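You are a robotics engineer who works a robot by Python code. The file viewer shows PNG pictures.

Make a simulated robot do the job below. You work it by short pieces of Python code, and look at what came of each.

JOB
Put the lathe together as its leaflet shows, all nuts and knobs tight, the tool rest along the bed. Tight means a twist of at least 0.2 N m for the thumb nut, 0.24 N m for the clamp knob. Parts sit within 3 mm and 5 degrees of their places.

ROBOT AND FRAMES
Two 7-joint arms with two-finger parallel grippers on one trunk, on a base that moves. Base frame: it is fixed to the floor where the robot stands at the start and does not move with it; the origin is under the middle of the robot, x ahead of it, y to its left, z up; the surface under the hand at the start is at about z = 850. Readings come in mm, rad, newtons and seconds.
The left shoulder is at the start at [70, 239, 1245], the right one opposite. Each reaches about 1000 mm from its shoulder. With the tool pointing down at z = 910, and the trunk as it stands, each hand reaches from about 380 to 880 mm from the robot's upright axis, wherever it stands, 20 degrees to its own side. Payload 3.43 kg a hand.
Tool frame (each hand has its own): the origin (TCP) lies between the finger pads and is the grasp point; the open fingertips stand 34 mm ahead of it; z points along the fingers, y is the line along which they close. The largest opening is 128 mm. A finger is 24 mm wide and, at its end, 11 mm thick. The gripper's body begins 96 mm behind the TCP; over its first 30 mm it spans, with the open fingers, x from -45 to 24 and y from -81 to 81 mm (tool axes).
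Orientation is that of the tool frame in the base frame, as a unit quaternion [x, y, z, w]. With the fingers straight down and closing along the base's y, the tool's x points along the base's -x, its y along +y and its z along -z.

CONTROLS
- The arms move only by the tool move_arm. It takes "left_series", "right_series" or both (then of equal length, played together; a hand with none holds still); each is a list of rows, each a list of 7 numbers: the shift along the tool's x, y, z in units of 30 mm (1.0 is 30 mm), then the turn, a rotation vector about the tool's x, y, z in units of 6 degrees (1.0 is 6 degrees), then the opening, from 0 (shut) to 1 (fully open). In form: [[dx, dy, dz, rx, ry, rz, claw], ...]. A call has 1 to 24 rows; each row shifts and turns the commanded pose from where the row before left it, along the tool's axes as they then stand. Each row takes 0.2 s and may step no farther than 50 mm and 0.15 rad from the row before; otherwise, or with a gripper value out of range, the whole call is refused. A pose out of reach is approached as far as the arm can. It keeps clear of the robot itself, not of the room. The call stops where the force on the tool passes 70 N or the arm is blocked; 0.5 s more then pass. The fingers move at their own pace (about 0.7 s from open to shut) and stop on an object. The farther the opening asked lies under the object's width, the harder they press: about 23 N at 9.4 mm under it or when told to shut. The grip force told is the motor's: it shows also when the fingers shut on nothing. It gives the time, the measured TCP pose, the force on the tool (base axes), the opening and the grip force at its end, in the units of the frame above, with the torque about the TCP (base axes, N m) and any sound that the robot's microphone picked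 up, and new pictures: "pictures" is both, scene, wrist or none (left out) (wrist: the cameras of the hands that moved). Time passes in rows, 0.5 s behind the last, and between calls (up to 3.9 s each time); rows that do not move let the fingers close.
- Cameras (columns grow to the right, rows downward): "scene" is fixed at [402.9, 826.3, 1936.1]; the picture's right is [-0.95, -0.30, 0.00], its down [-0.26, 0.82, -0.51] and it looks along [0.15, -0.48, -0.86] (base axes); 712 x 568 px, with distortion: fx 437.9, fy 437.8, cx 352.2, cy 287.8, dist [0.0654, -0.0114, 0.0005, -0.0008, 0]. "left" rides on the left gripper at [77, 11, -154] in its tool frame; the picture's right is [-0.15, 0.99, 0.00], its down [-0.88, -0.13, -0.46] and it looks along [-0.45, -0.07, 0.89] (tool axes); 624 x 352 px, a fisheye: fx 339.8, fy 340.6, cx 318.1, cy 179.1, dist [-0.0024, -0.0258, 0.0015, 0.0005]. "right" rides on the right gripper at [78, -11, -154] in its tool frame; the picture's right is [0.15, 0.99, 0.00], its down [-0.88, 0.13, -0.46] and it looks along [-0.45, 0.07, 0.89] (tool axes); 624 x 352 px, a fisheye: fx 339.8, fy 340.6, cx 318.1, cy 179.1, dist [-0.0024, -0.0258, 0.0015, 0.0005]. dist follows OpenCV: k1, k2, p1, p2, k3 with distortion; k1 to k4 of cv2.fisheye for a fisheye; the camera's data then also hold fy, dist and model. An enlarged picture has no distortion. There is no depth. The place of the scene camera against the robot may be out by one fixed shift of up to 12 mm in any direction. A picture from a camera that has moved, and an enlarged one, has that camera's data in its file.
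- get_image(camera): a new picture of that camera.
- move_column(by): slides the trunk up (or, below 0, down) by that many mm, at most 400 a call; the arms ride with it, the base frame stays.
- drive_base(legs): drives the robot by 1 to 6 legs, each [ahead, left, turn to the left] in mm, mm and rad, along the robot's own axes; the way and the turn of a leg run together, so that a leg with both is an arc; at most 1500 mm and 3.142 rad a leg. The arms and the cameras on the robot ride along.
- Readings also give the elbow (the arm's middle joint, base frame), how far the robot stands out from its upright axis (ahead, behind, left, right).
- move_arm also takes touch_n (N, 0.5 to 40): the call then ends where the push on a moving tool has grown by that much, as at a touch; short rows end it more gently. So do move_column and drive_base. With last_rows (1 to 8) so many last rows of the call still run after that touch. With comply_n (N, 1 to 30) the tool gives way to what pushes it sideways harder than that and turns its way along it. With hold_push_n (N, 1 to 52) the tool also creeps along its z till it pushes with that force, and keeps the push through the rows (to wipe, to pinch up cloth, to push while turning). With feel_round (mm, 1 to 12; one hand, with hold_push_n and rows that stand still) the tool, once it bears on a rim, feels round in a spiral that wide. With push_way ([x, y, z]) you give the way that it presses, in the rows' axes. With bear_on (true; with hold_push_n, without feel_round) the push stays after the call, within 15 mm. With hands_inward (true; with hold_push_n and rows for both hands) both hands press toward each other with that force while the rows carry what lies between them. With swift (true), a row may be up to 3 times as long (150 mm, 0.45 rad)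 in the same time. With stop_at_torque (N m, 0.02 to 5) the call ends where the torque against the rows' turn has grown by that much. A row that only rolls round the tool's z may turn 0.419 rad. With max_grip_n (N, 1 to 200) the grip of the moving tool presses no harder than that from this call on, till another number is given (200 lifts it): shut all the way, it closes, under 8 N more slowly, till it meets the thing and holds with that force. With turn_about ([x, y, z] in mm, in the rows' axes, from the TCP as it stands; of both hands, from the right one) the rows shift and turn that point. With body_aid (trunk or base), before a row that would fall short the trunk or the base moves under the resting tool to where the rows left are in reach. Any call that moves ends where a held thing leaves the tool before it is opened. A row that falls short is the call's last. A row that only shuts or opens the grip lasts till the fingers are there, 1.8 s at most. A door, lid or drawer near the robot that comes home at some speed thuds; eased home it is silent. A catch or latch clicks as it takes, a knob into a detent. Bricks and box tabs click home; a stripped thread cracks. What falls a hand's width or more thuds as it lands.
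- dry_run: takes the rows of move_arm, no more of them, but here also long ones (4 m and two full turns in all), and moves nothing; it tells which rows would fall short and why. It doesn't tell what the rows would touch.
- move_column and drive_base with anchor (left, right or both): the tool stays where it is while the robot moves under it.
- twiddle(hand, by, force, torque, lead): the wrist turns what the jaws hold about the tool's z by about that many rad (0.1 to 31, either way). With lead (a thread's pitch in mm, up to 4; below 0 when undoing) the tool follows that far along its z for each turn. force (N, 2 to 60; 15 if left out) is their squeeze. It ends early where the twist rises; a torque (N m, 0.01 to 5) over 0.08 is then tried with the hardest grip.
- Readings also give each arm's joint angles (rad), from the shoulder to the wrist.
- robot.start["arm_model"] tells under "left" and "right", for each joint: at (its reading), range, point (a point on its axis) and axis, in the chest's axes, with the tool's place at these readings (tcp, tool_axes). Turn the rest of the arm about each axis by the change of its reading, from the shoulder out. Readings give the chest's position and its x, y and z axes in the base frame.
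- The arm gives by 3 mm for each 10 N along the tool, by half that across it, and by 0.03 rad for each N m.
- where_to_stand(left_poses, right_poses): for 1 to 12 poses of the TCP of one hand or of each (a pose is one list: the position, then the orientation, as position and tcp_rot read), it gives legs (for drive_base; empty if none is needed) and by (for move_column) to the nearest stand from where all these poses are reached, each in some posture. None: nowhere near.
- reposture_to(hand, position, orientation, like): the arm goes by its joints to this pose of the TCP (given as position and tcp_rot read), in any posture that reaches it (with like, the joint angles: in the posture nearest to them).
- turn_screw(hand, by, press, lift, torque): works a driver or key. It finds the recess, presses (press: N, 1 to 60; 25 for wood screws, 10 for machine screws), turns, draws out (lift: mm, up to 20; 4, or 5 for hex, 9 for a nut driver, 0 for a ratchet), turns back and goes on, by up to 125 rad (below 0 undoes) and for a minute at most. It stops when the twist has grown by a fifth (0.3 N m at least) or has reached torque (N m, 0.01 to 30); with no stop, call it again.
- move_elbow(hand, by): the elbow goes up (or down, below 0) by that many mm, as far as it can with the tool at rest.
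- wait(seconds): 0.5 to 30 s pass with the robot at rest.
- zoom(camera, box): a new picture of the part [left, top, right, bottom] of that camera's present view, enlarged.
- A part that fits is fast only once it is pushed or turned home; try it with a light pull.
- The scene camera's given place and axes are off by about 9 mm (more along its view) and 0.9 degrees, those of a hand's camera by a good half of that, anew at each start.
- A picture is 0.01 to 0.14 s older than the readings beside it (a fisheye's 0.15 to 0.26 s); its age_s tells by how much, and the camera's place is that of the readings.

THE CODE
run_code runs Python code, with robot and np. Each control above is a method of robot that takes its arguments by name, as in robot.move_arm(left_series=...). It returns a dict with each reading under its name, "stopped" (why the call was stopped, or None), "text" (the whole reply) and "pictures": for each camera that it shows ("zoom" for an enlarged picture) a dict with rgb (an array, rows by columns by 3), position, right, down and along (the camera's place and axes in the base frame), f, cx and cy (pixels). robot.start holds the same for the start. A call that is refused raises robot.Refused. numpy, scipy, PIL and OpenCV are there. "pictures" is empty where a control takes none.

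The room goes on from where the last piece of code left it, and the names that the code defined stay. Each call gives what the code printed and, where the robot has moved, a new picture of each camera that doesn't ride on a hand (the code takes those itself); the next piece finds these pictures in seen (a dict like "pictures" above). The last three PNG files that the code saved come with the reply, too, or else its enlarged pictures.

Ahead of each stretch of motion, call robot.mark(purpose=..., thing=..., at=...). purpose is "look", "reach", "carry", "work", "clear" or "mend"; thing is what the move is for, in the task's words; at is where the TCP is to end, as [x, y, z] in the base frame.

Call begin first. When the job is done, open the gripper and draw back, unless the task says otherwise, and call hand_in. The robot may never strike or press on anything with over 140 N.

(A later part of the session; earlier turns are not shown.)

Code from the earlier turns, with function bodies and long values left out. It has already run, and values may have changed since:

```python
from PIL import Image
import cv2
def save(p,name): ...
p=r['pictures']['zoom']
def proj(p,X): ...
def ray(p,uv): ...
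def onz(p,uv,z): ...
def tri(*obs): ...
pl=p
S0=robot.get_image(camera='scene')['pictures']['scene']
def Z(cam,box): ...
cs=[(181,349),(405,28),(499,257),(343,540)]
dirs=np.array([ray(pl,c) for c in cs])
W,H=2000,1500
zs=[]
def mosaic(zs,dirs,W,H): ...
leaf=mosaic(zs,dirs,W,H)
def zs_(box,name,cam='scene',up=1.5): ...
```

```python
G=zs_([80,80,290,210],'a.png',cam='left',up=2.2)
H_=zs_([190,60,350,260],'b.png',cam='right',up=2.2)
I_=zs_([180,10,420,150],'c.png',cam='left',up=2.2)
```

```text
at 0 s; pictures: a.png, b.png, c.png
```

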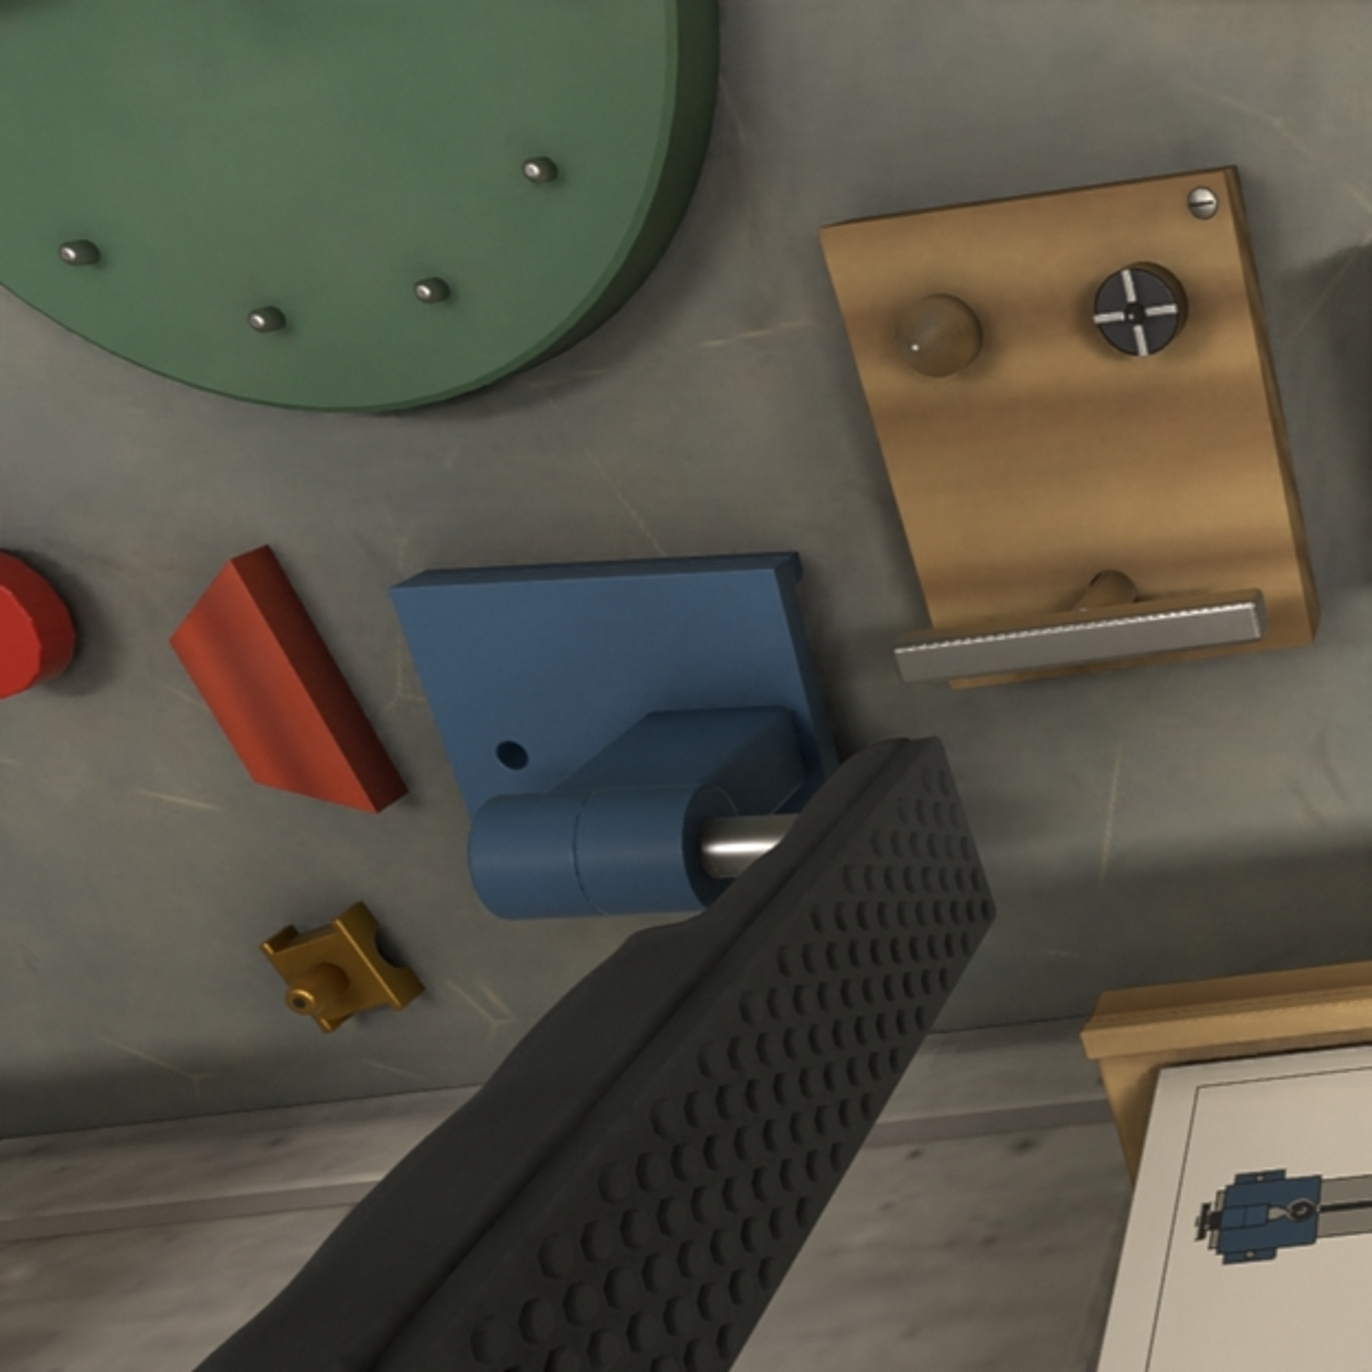

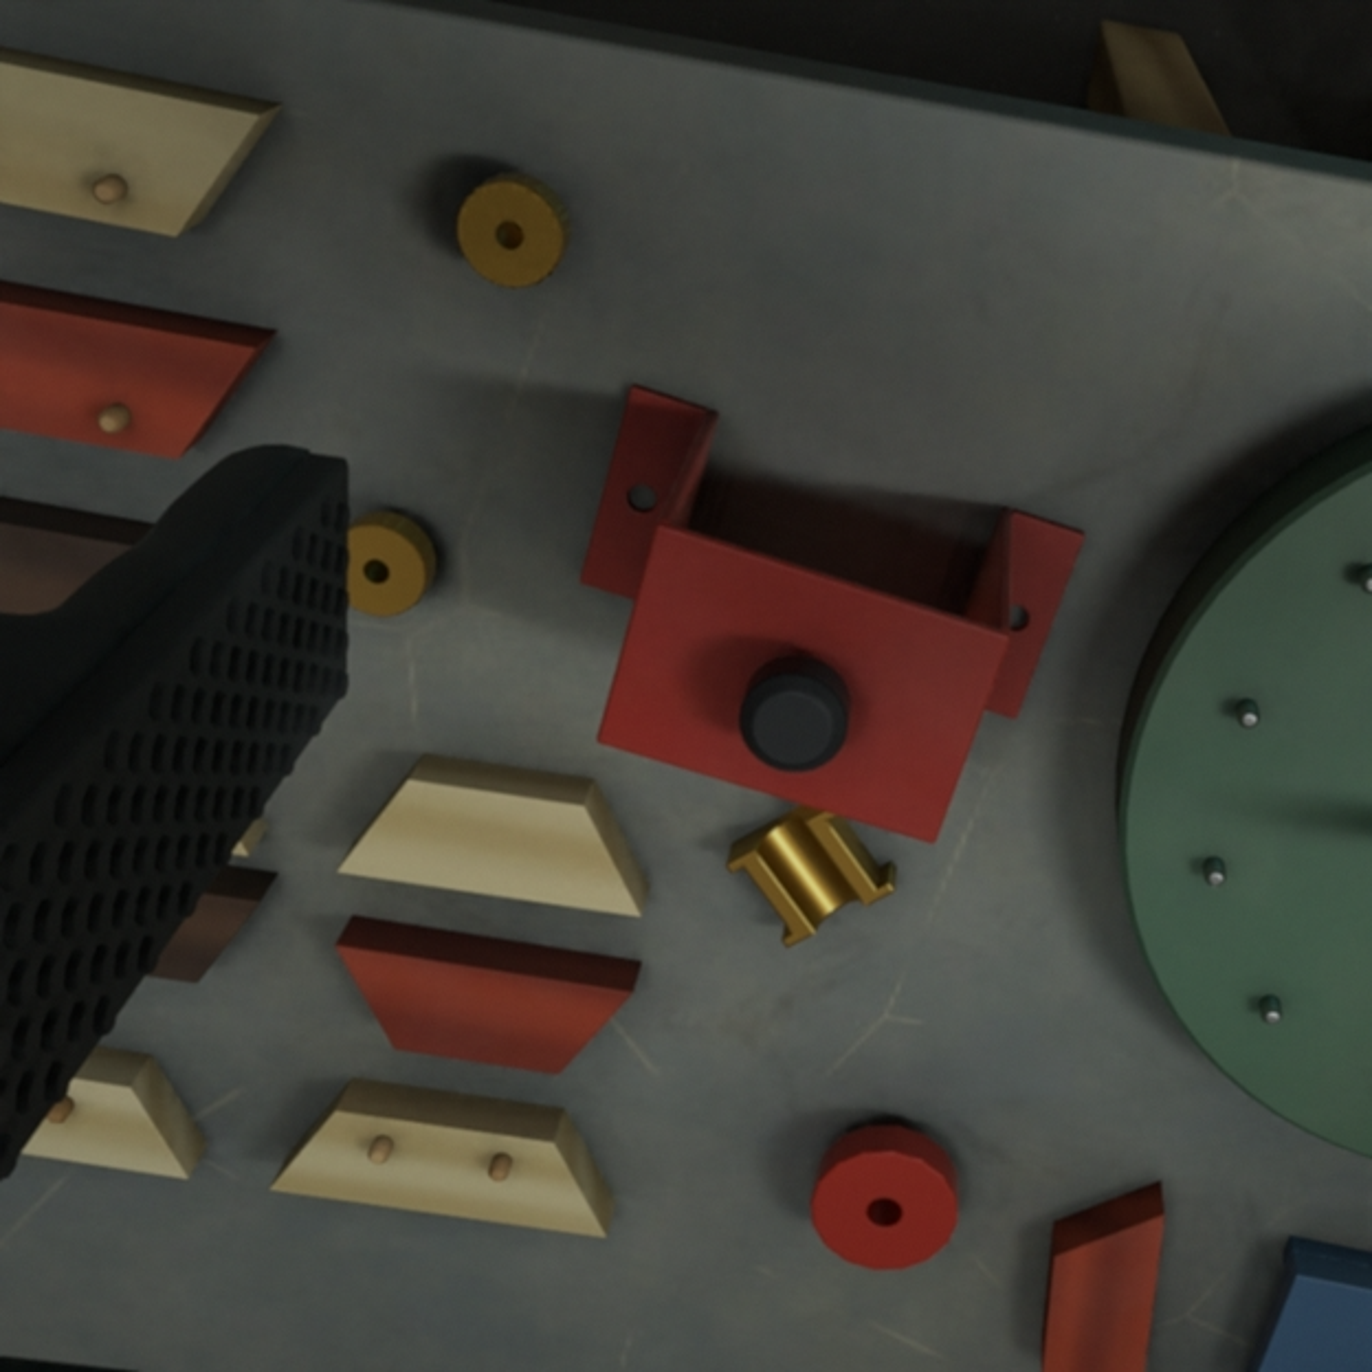

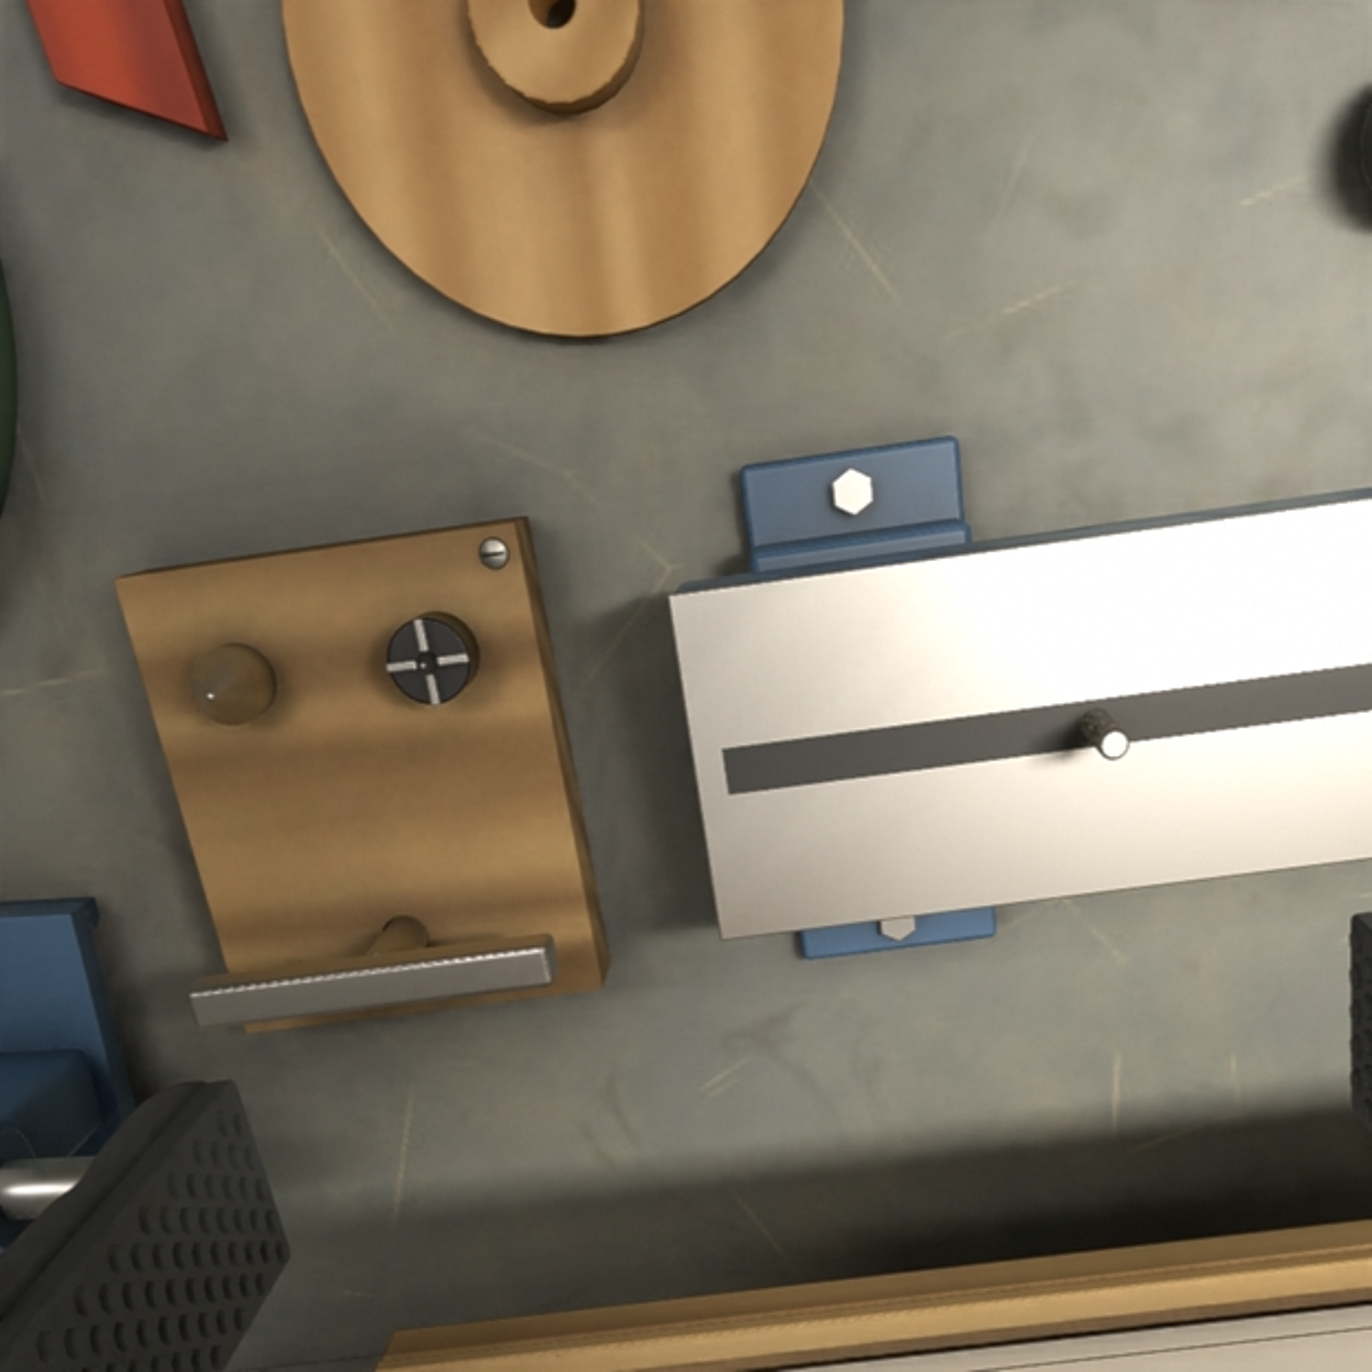

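```python
def crop(im,box,name,s=2):
    i=Image.fromarray(im).crop(box);i.resize((int(i.width*s),int(i.height*s)),Image.BICUBIC).save(name)
crop(leaf,(540,150,1980,590),'a.png',1.4)
zz=Z('left',[240,190,400,280]); Image.fromarray(zz['rgb'][::-1,::-1]).resize((1400,1400),Image.BICUBIC).save('b.png')
zz=Z('left',[350,180,480,270]); Image.fromarray(zz['rgb'][::-1,::-1]).resize((1400,1400),Image.BICUBIC).save('c.png')
```

```text
at 0 s; pictures: b.png, c.png
```

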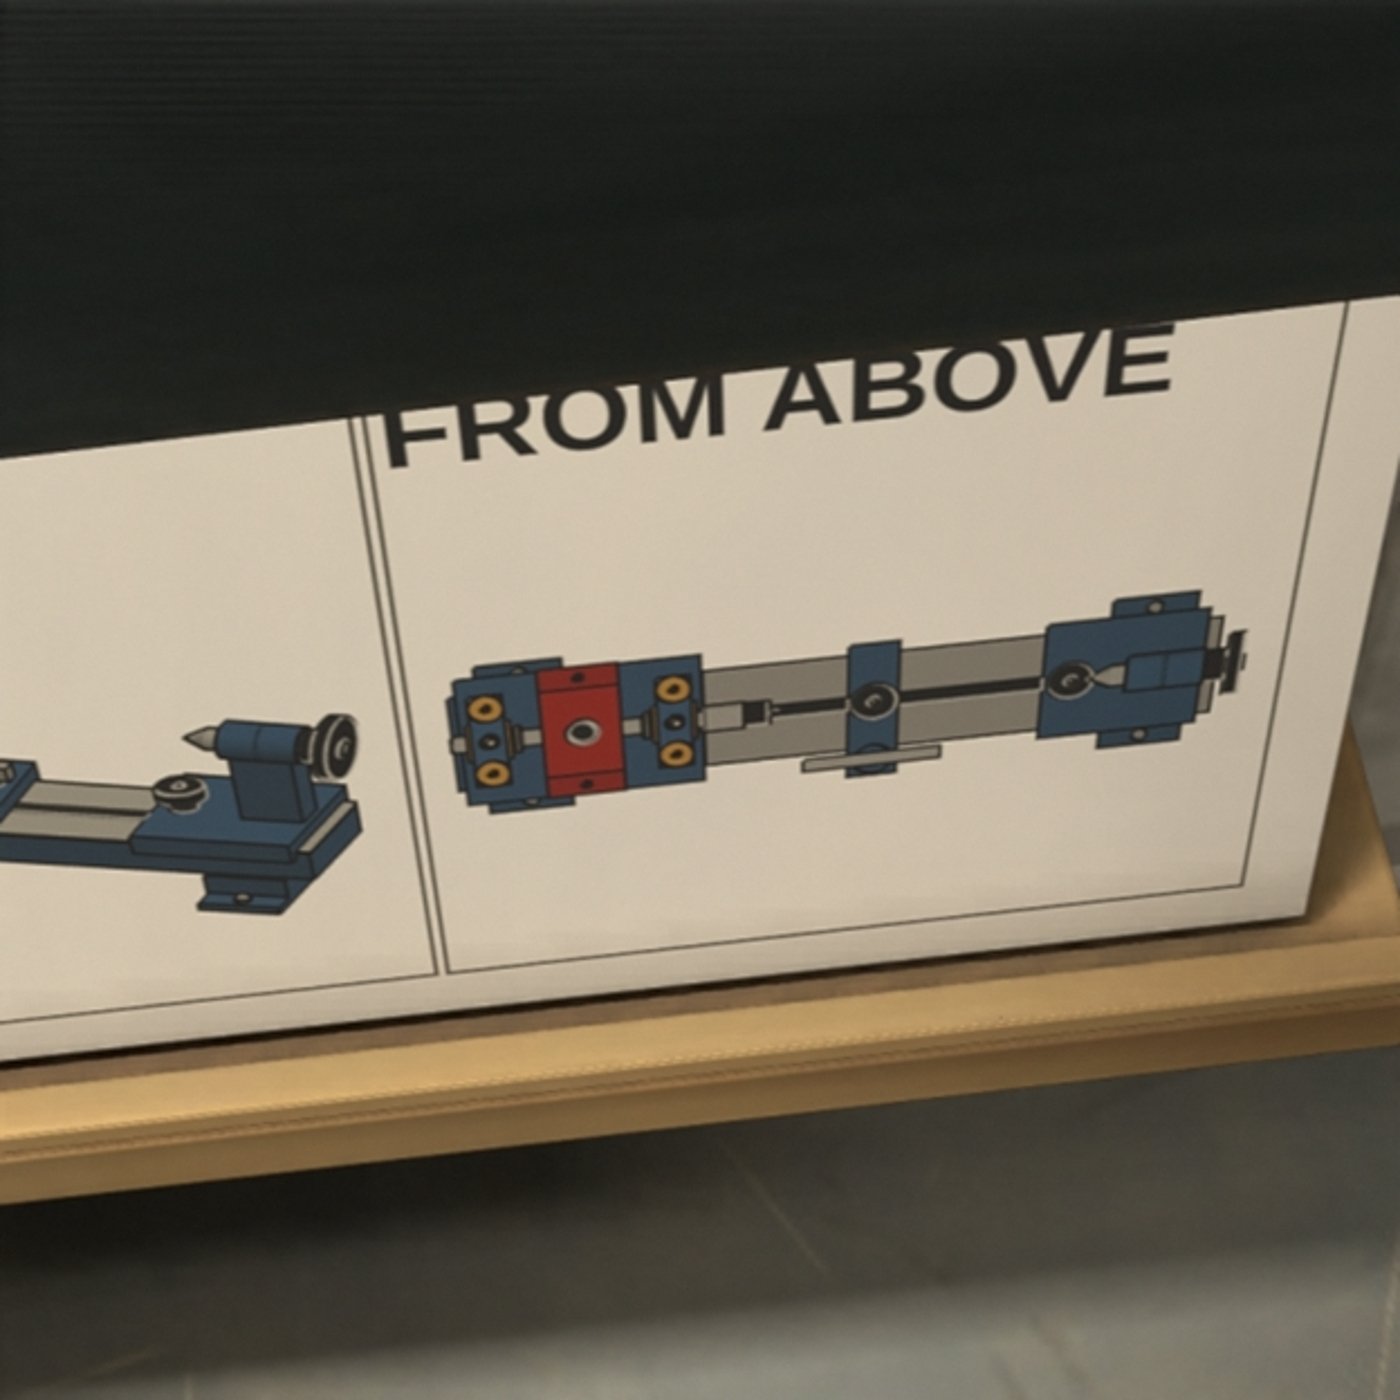

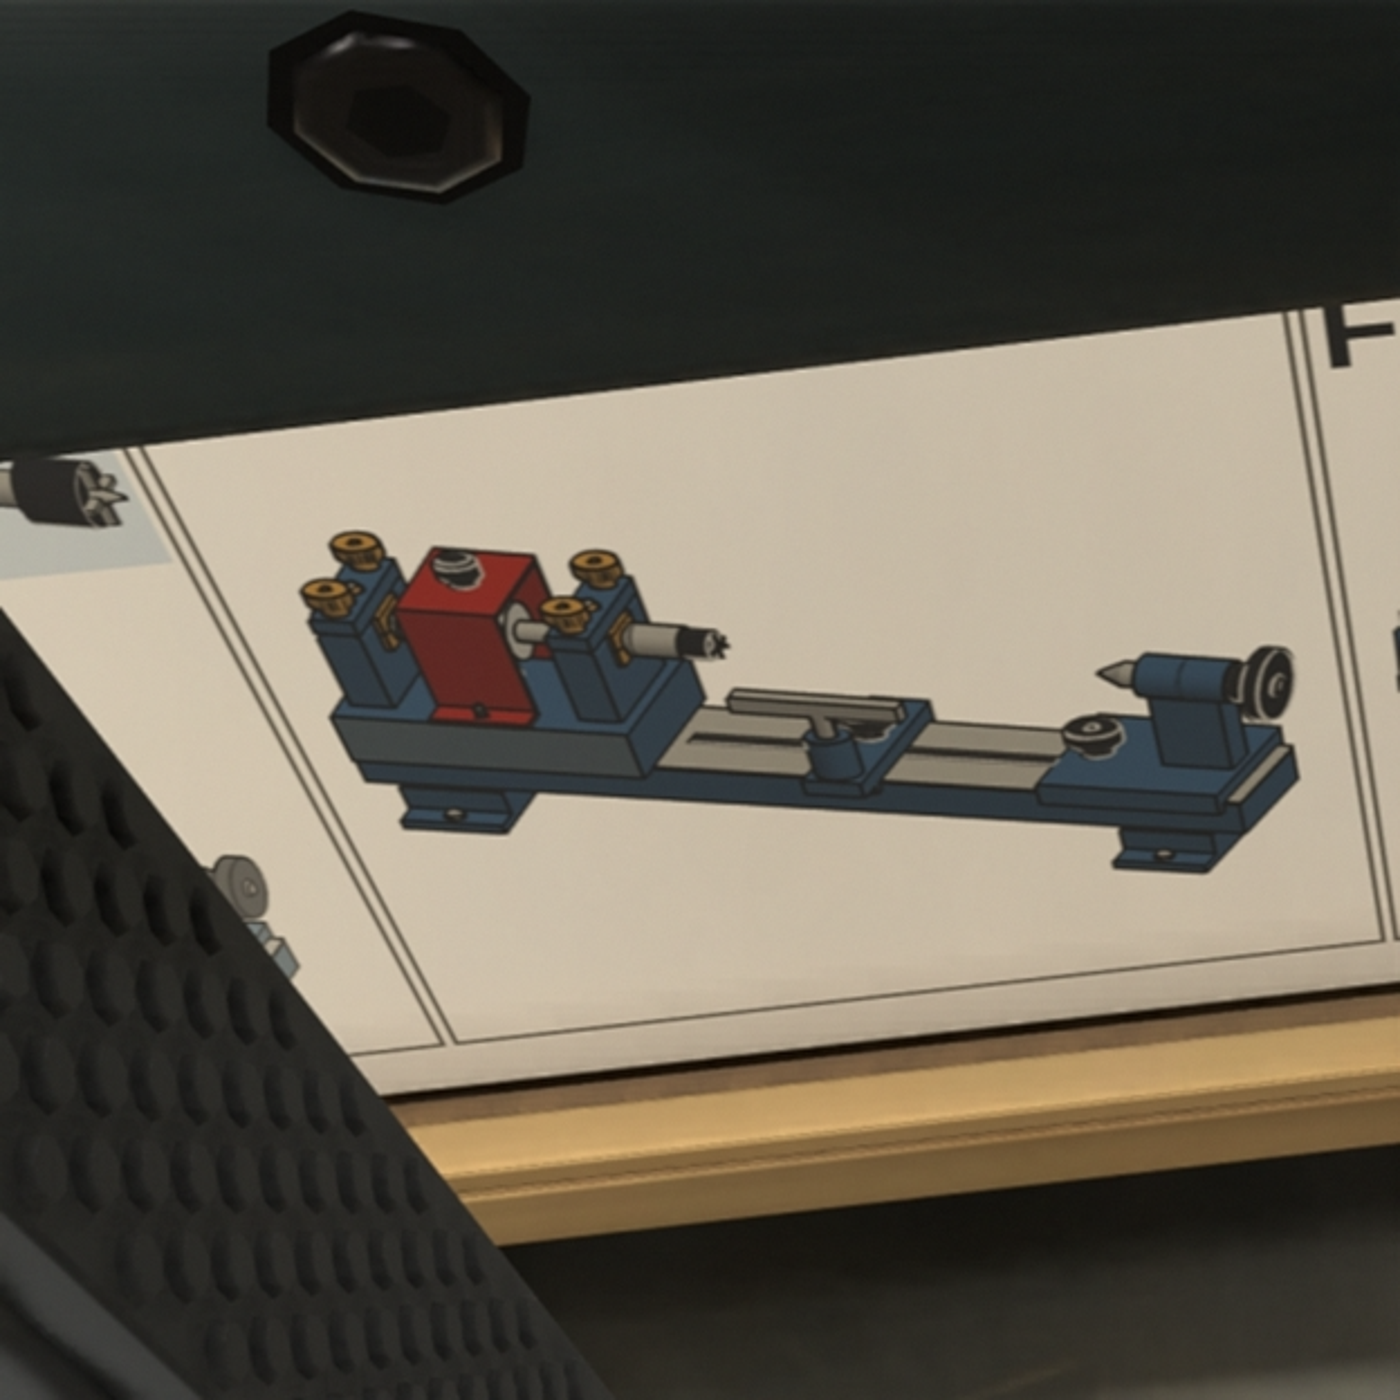

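```python
J=zs_([520,20,624,130],'a.png',cam='left',up=2.2)
K=zs_([460,150,624,320],'b.png',cam='right',up=2.2)
M_=zs_([320,100,480,300],'c.png',cam='right',up=2.2)
print({k:(v if k!='rgb' else v.shape) for k,v in J.items()})
```

```text
{'position': array([ 628.5,  151.1, 1362.6]), 'right': array([0.1452, 0.9894, 0.0022]), 'down': array([ 0.8806, -0.1303,  0.4556]), 'along': array([ 0.451 , -0.0641, -0.8902]), 'f': 734.7, 'cx': -503.7, 'cy': 665.5, 'age_s': 0.219, 'rgb': (624, 624, 3)}
at 0 s; pictures: a.png, b.png, c.png
```

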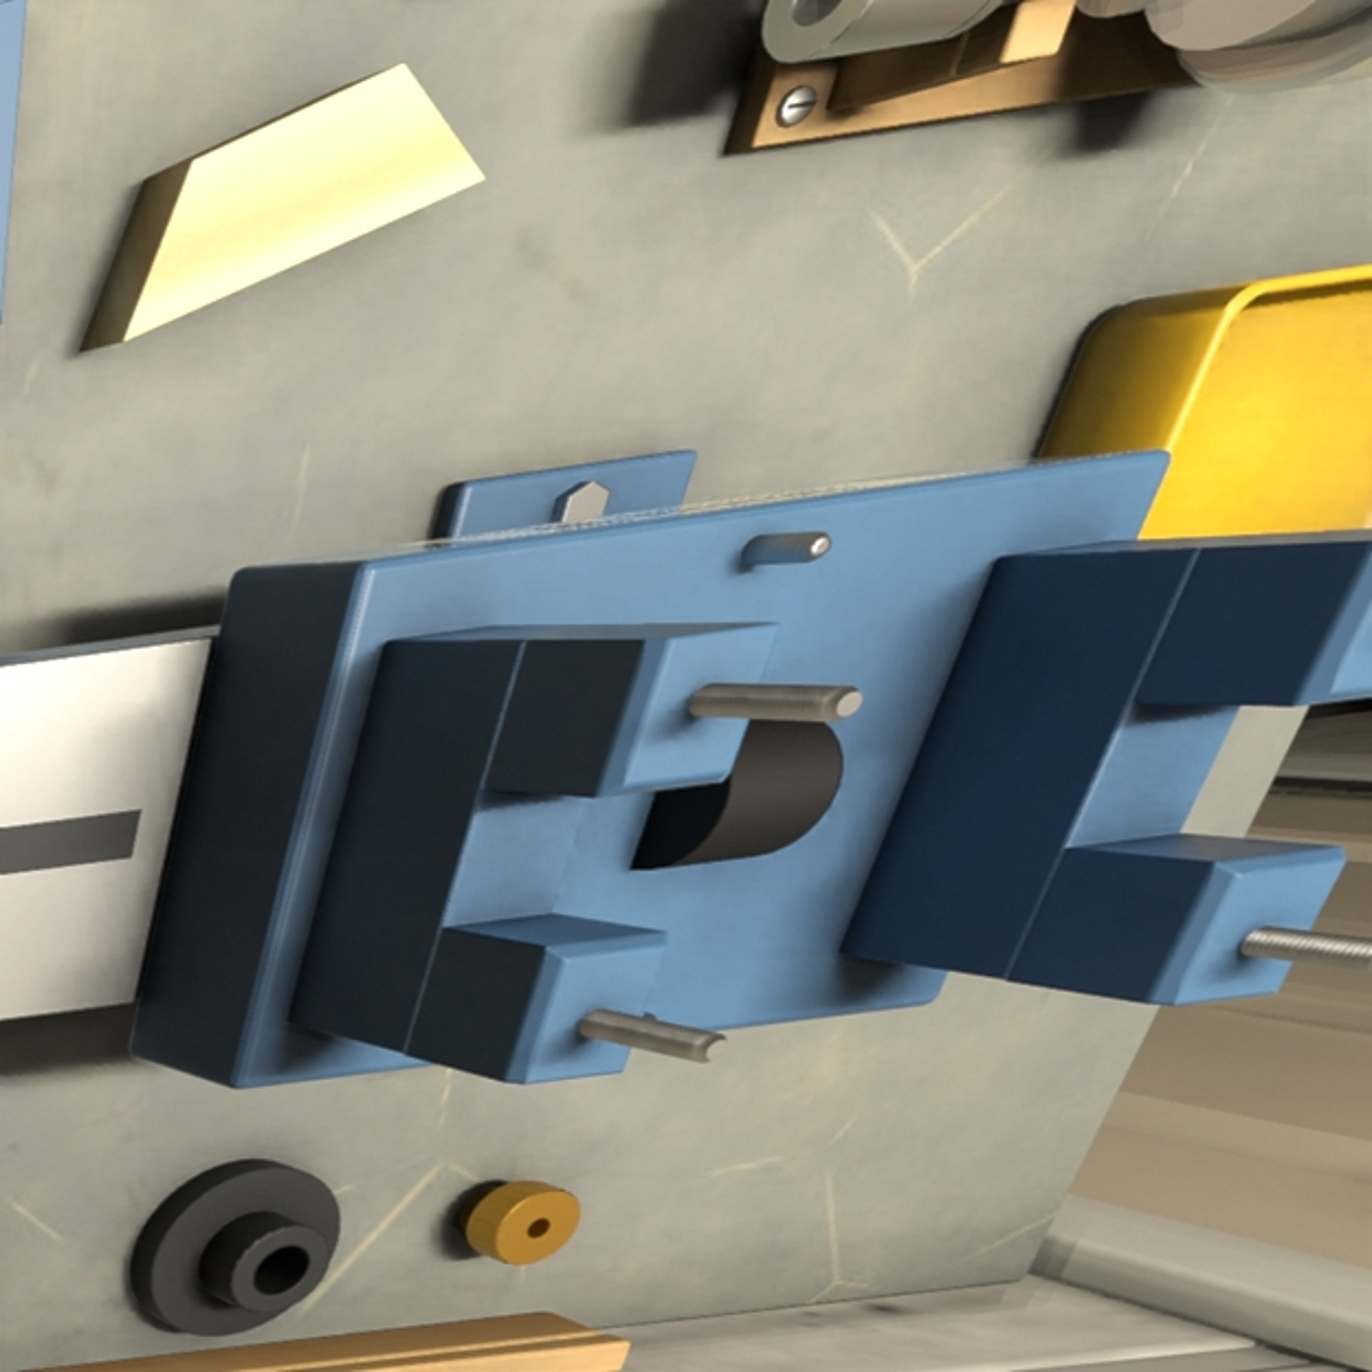

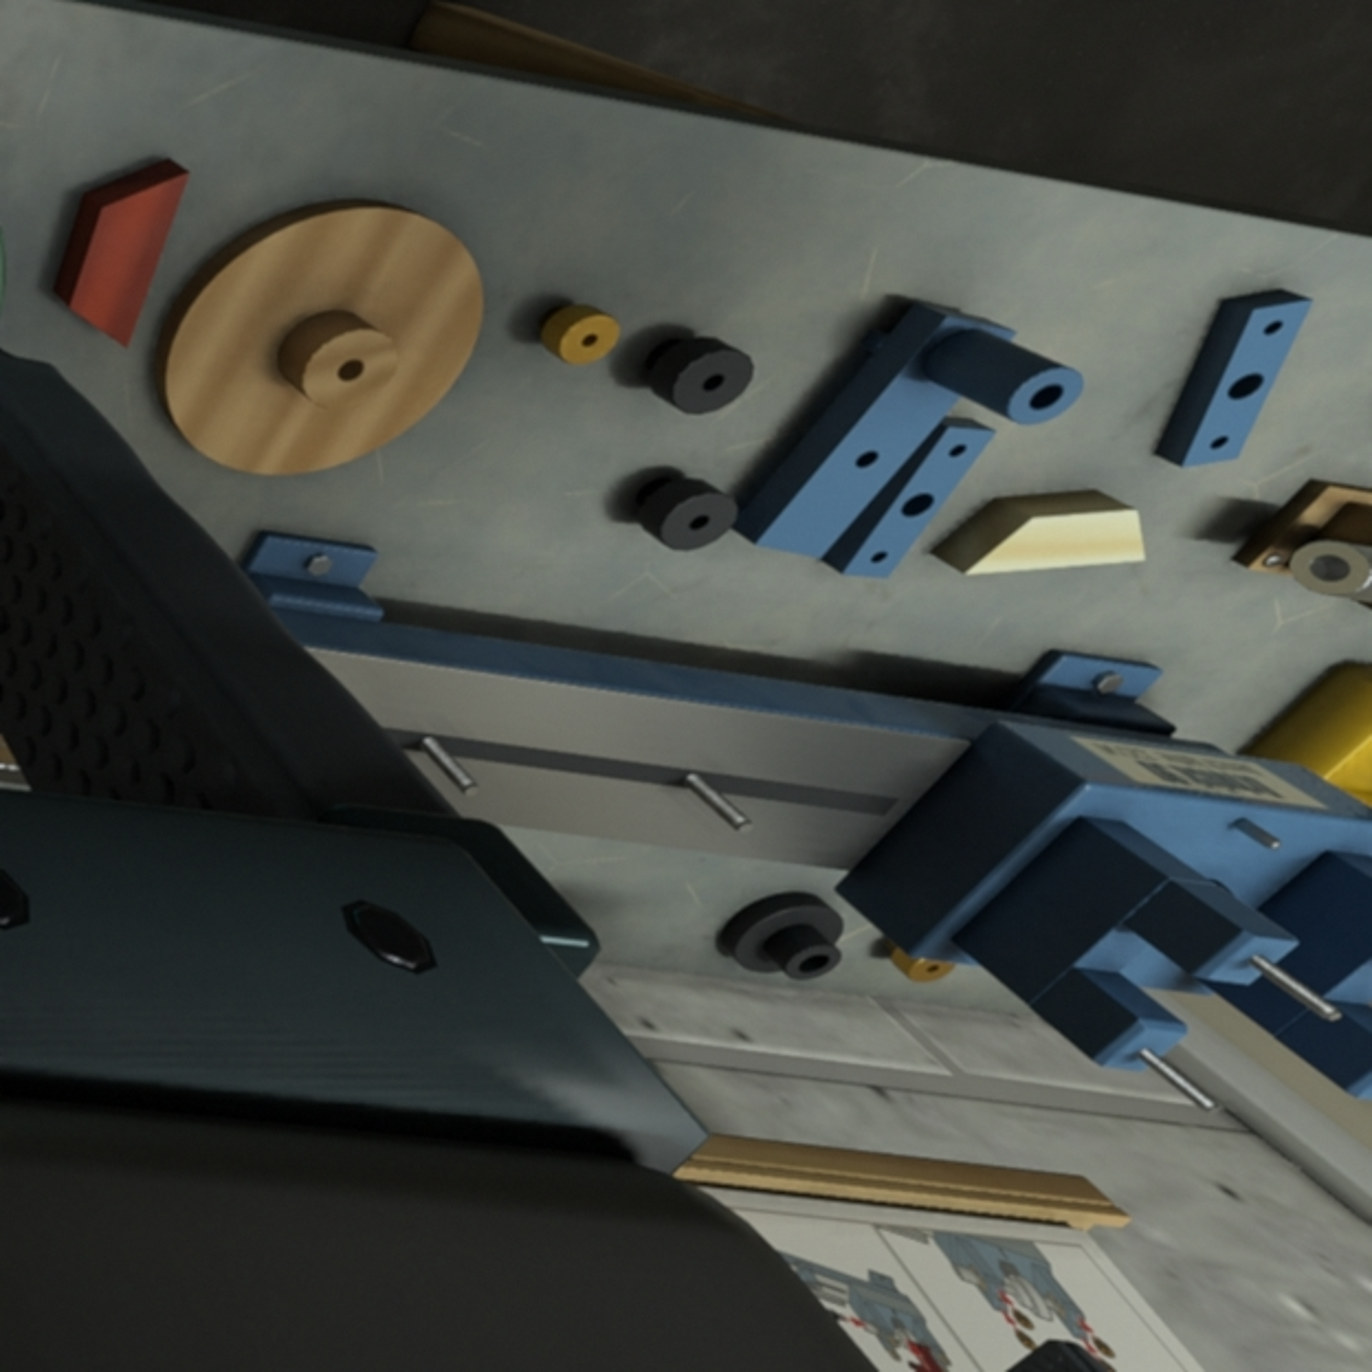

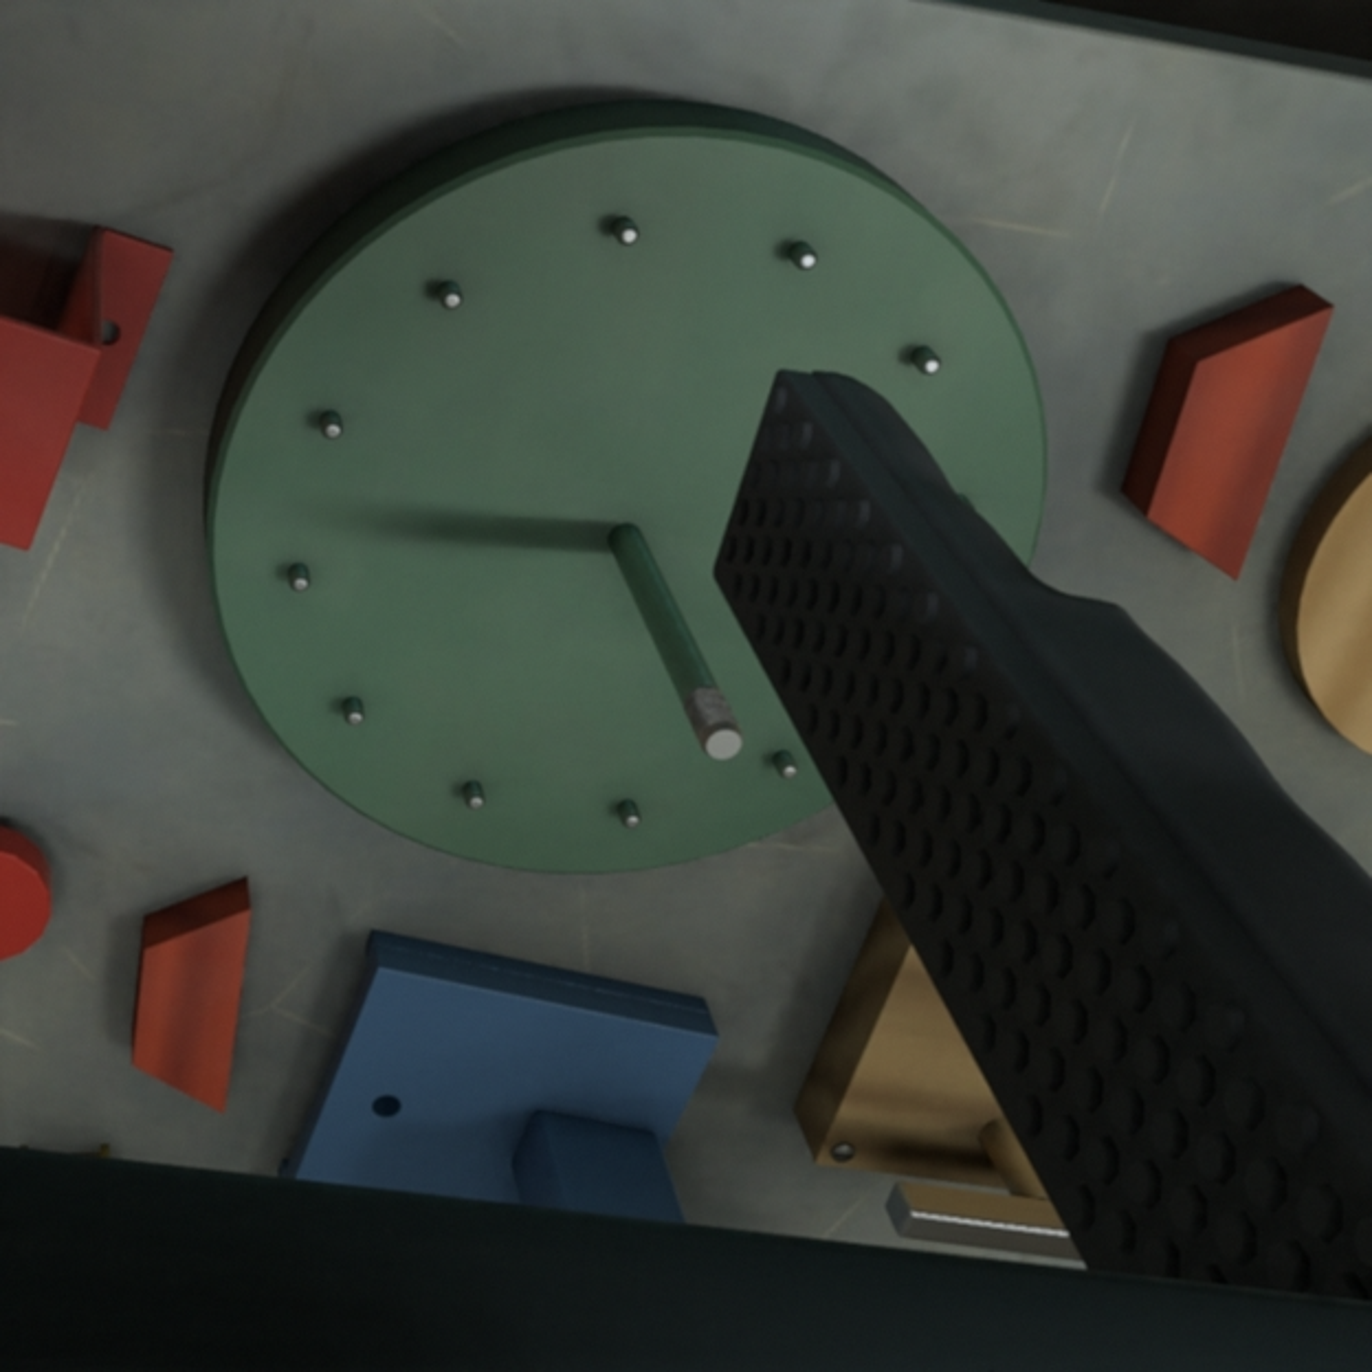

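```python
N_=zs_([0,0,180,160],'a.png',cam='left',up=2.2)
O_=zs_([380,40,540,180],'b.png',cam='left',up=2.2)
P_=zs_([150,100,260,210],'c.png',cam='right',up=2.2)
```

```text
at 0 s; pictures: a.png, b.png, c.png
```

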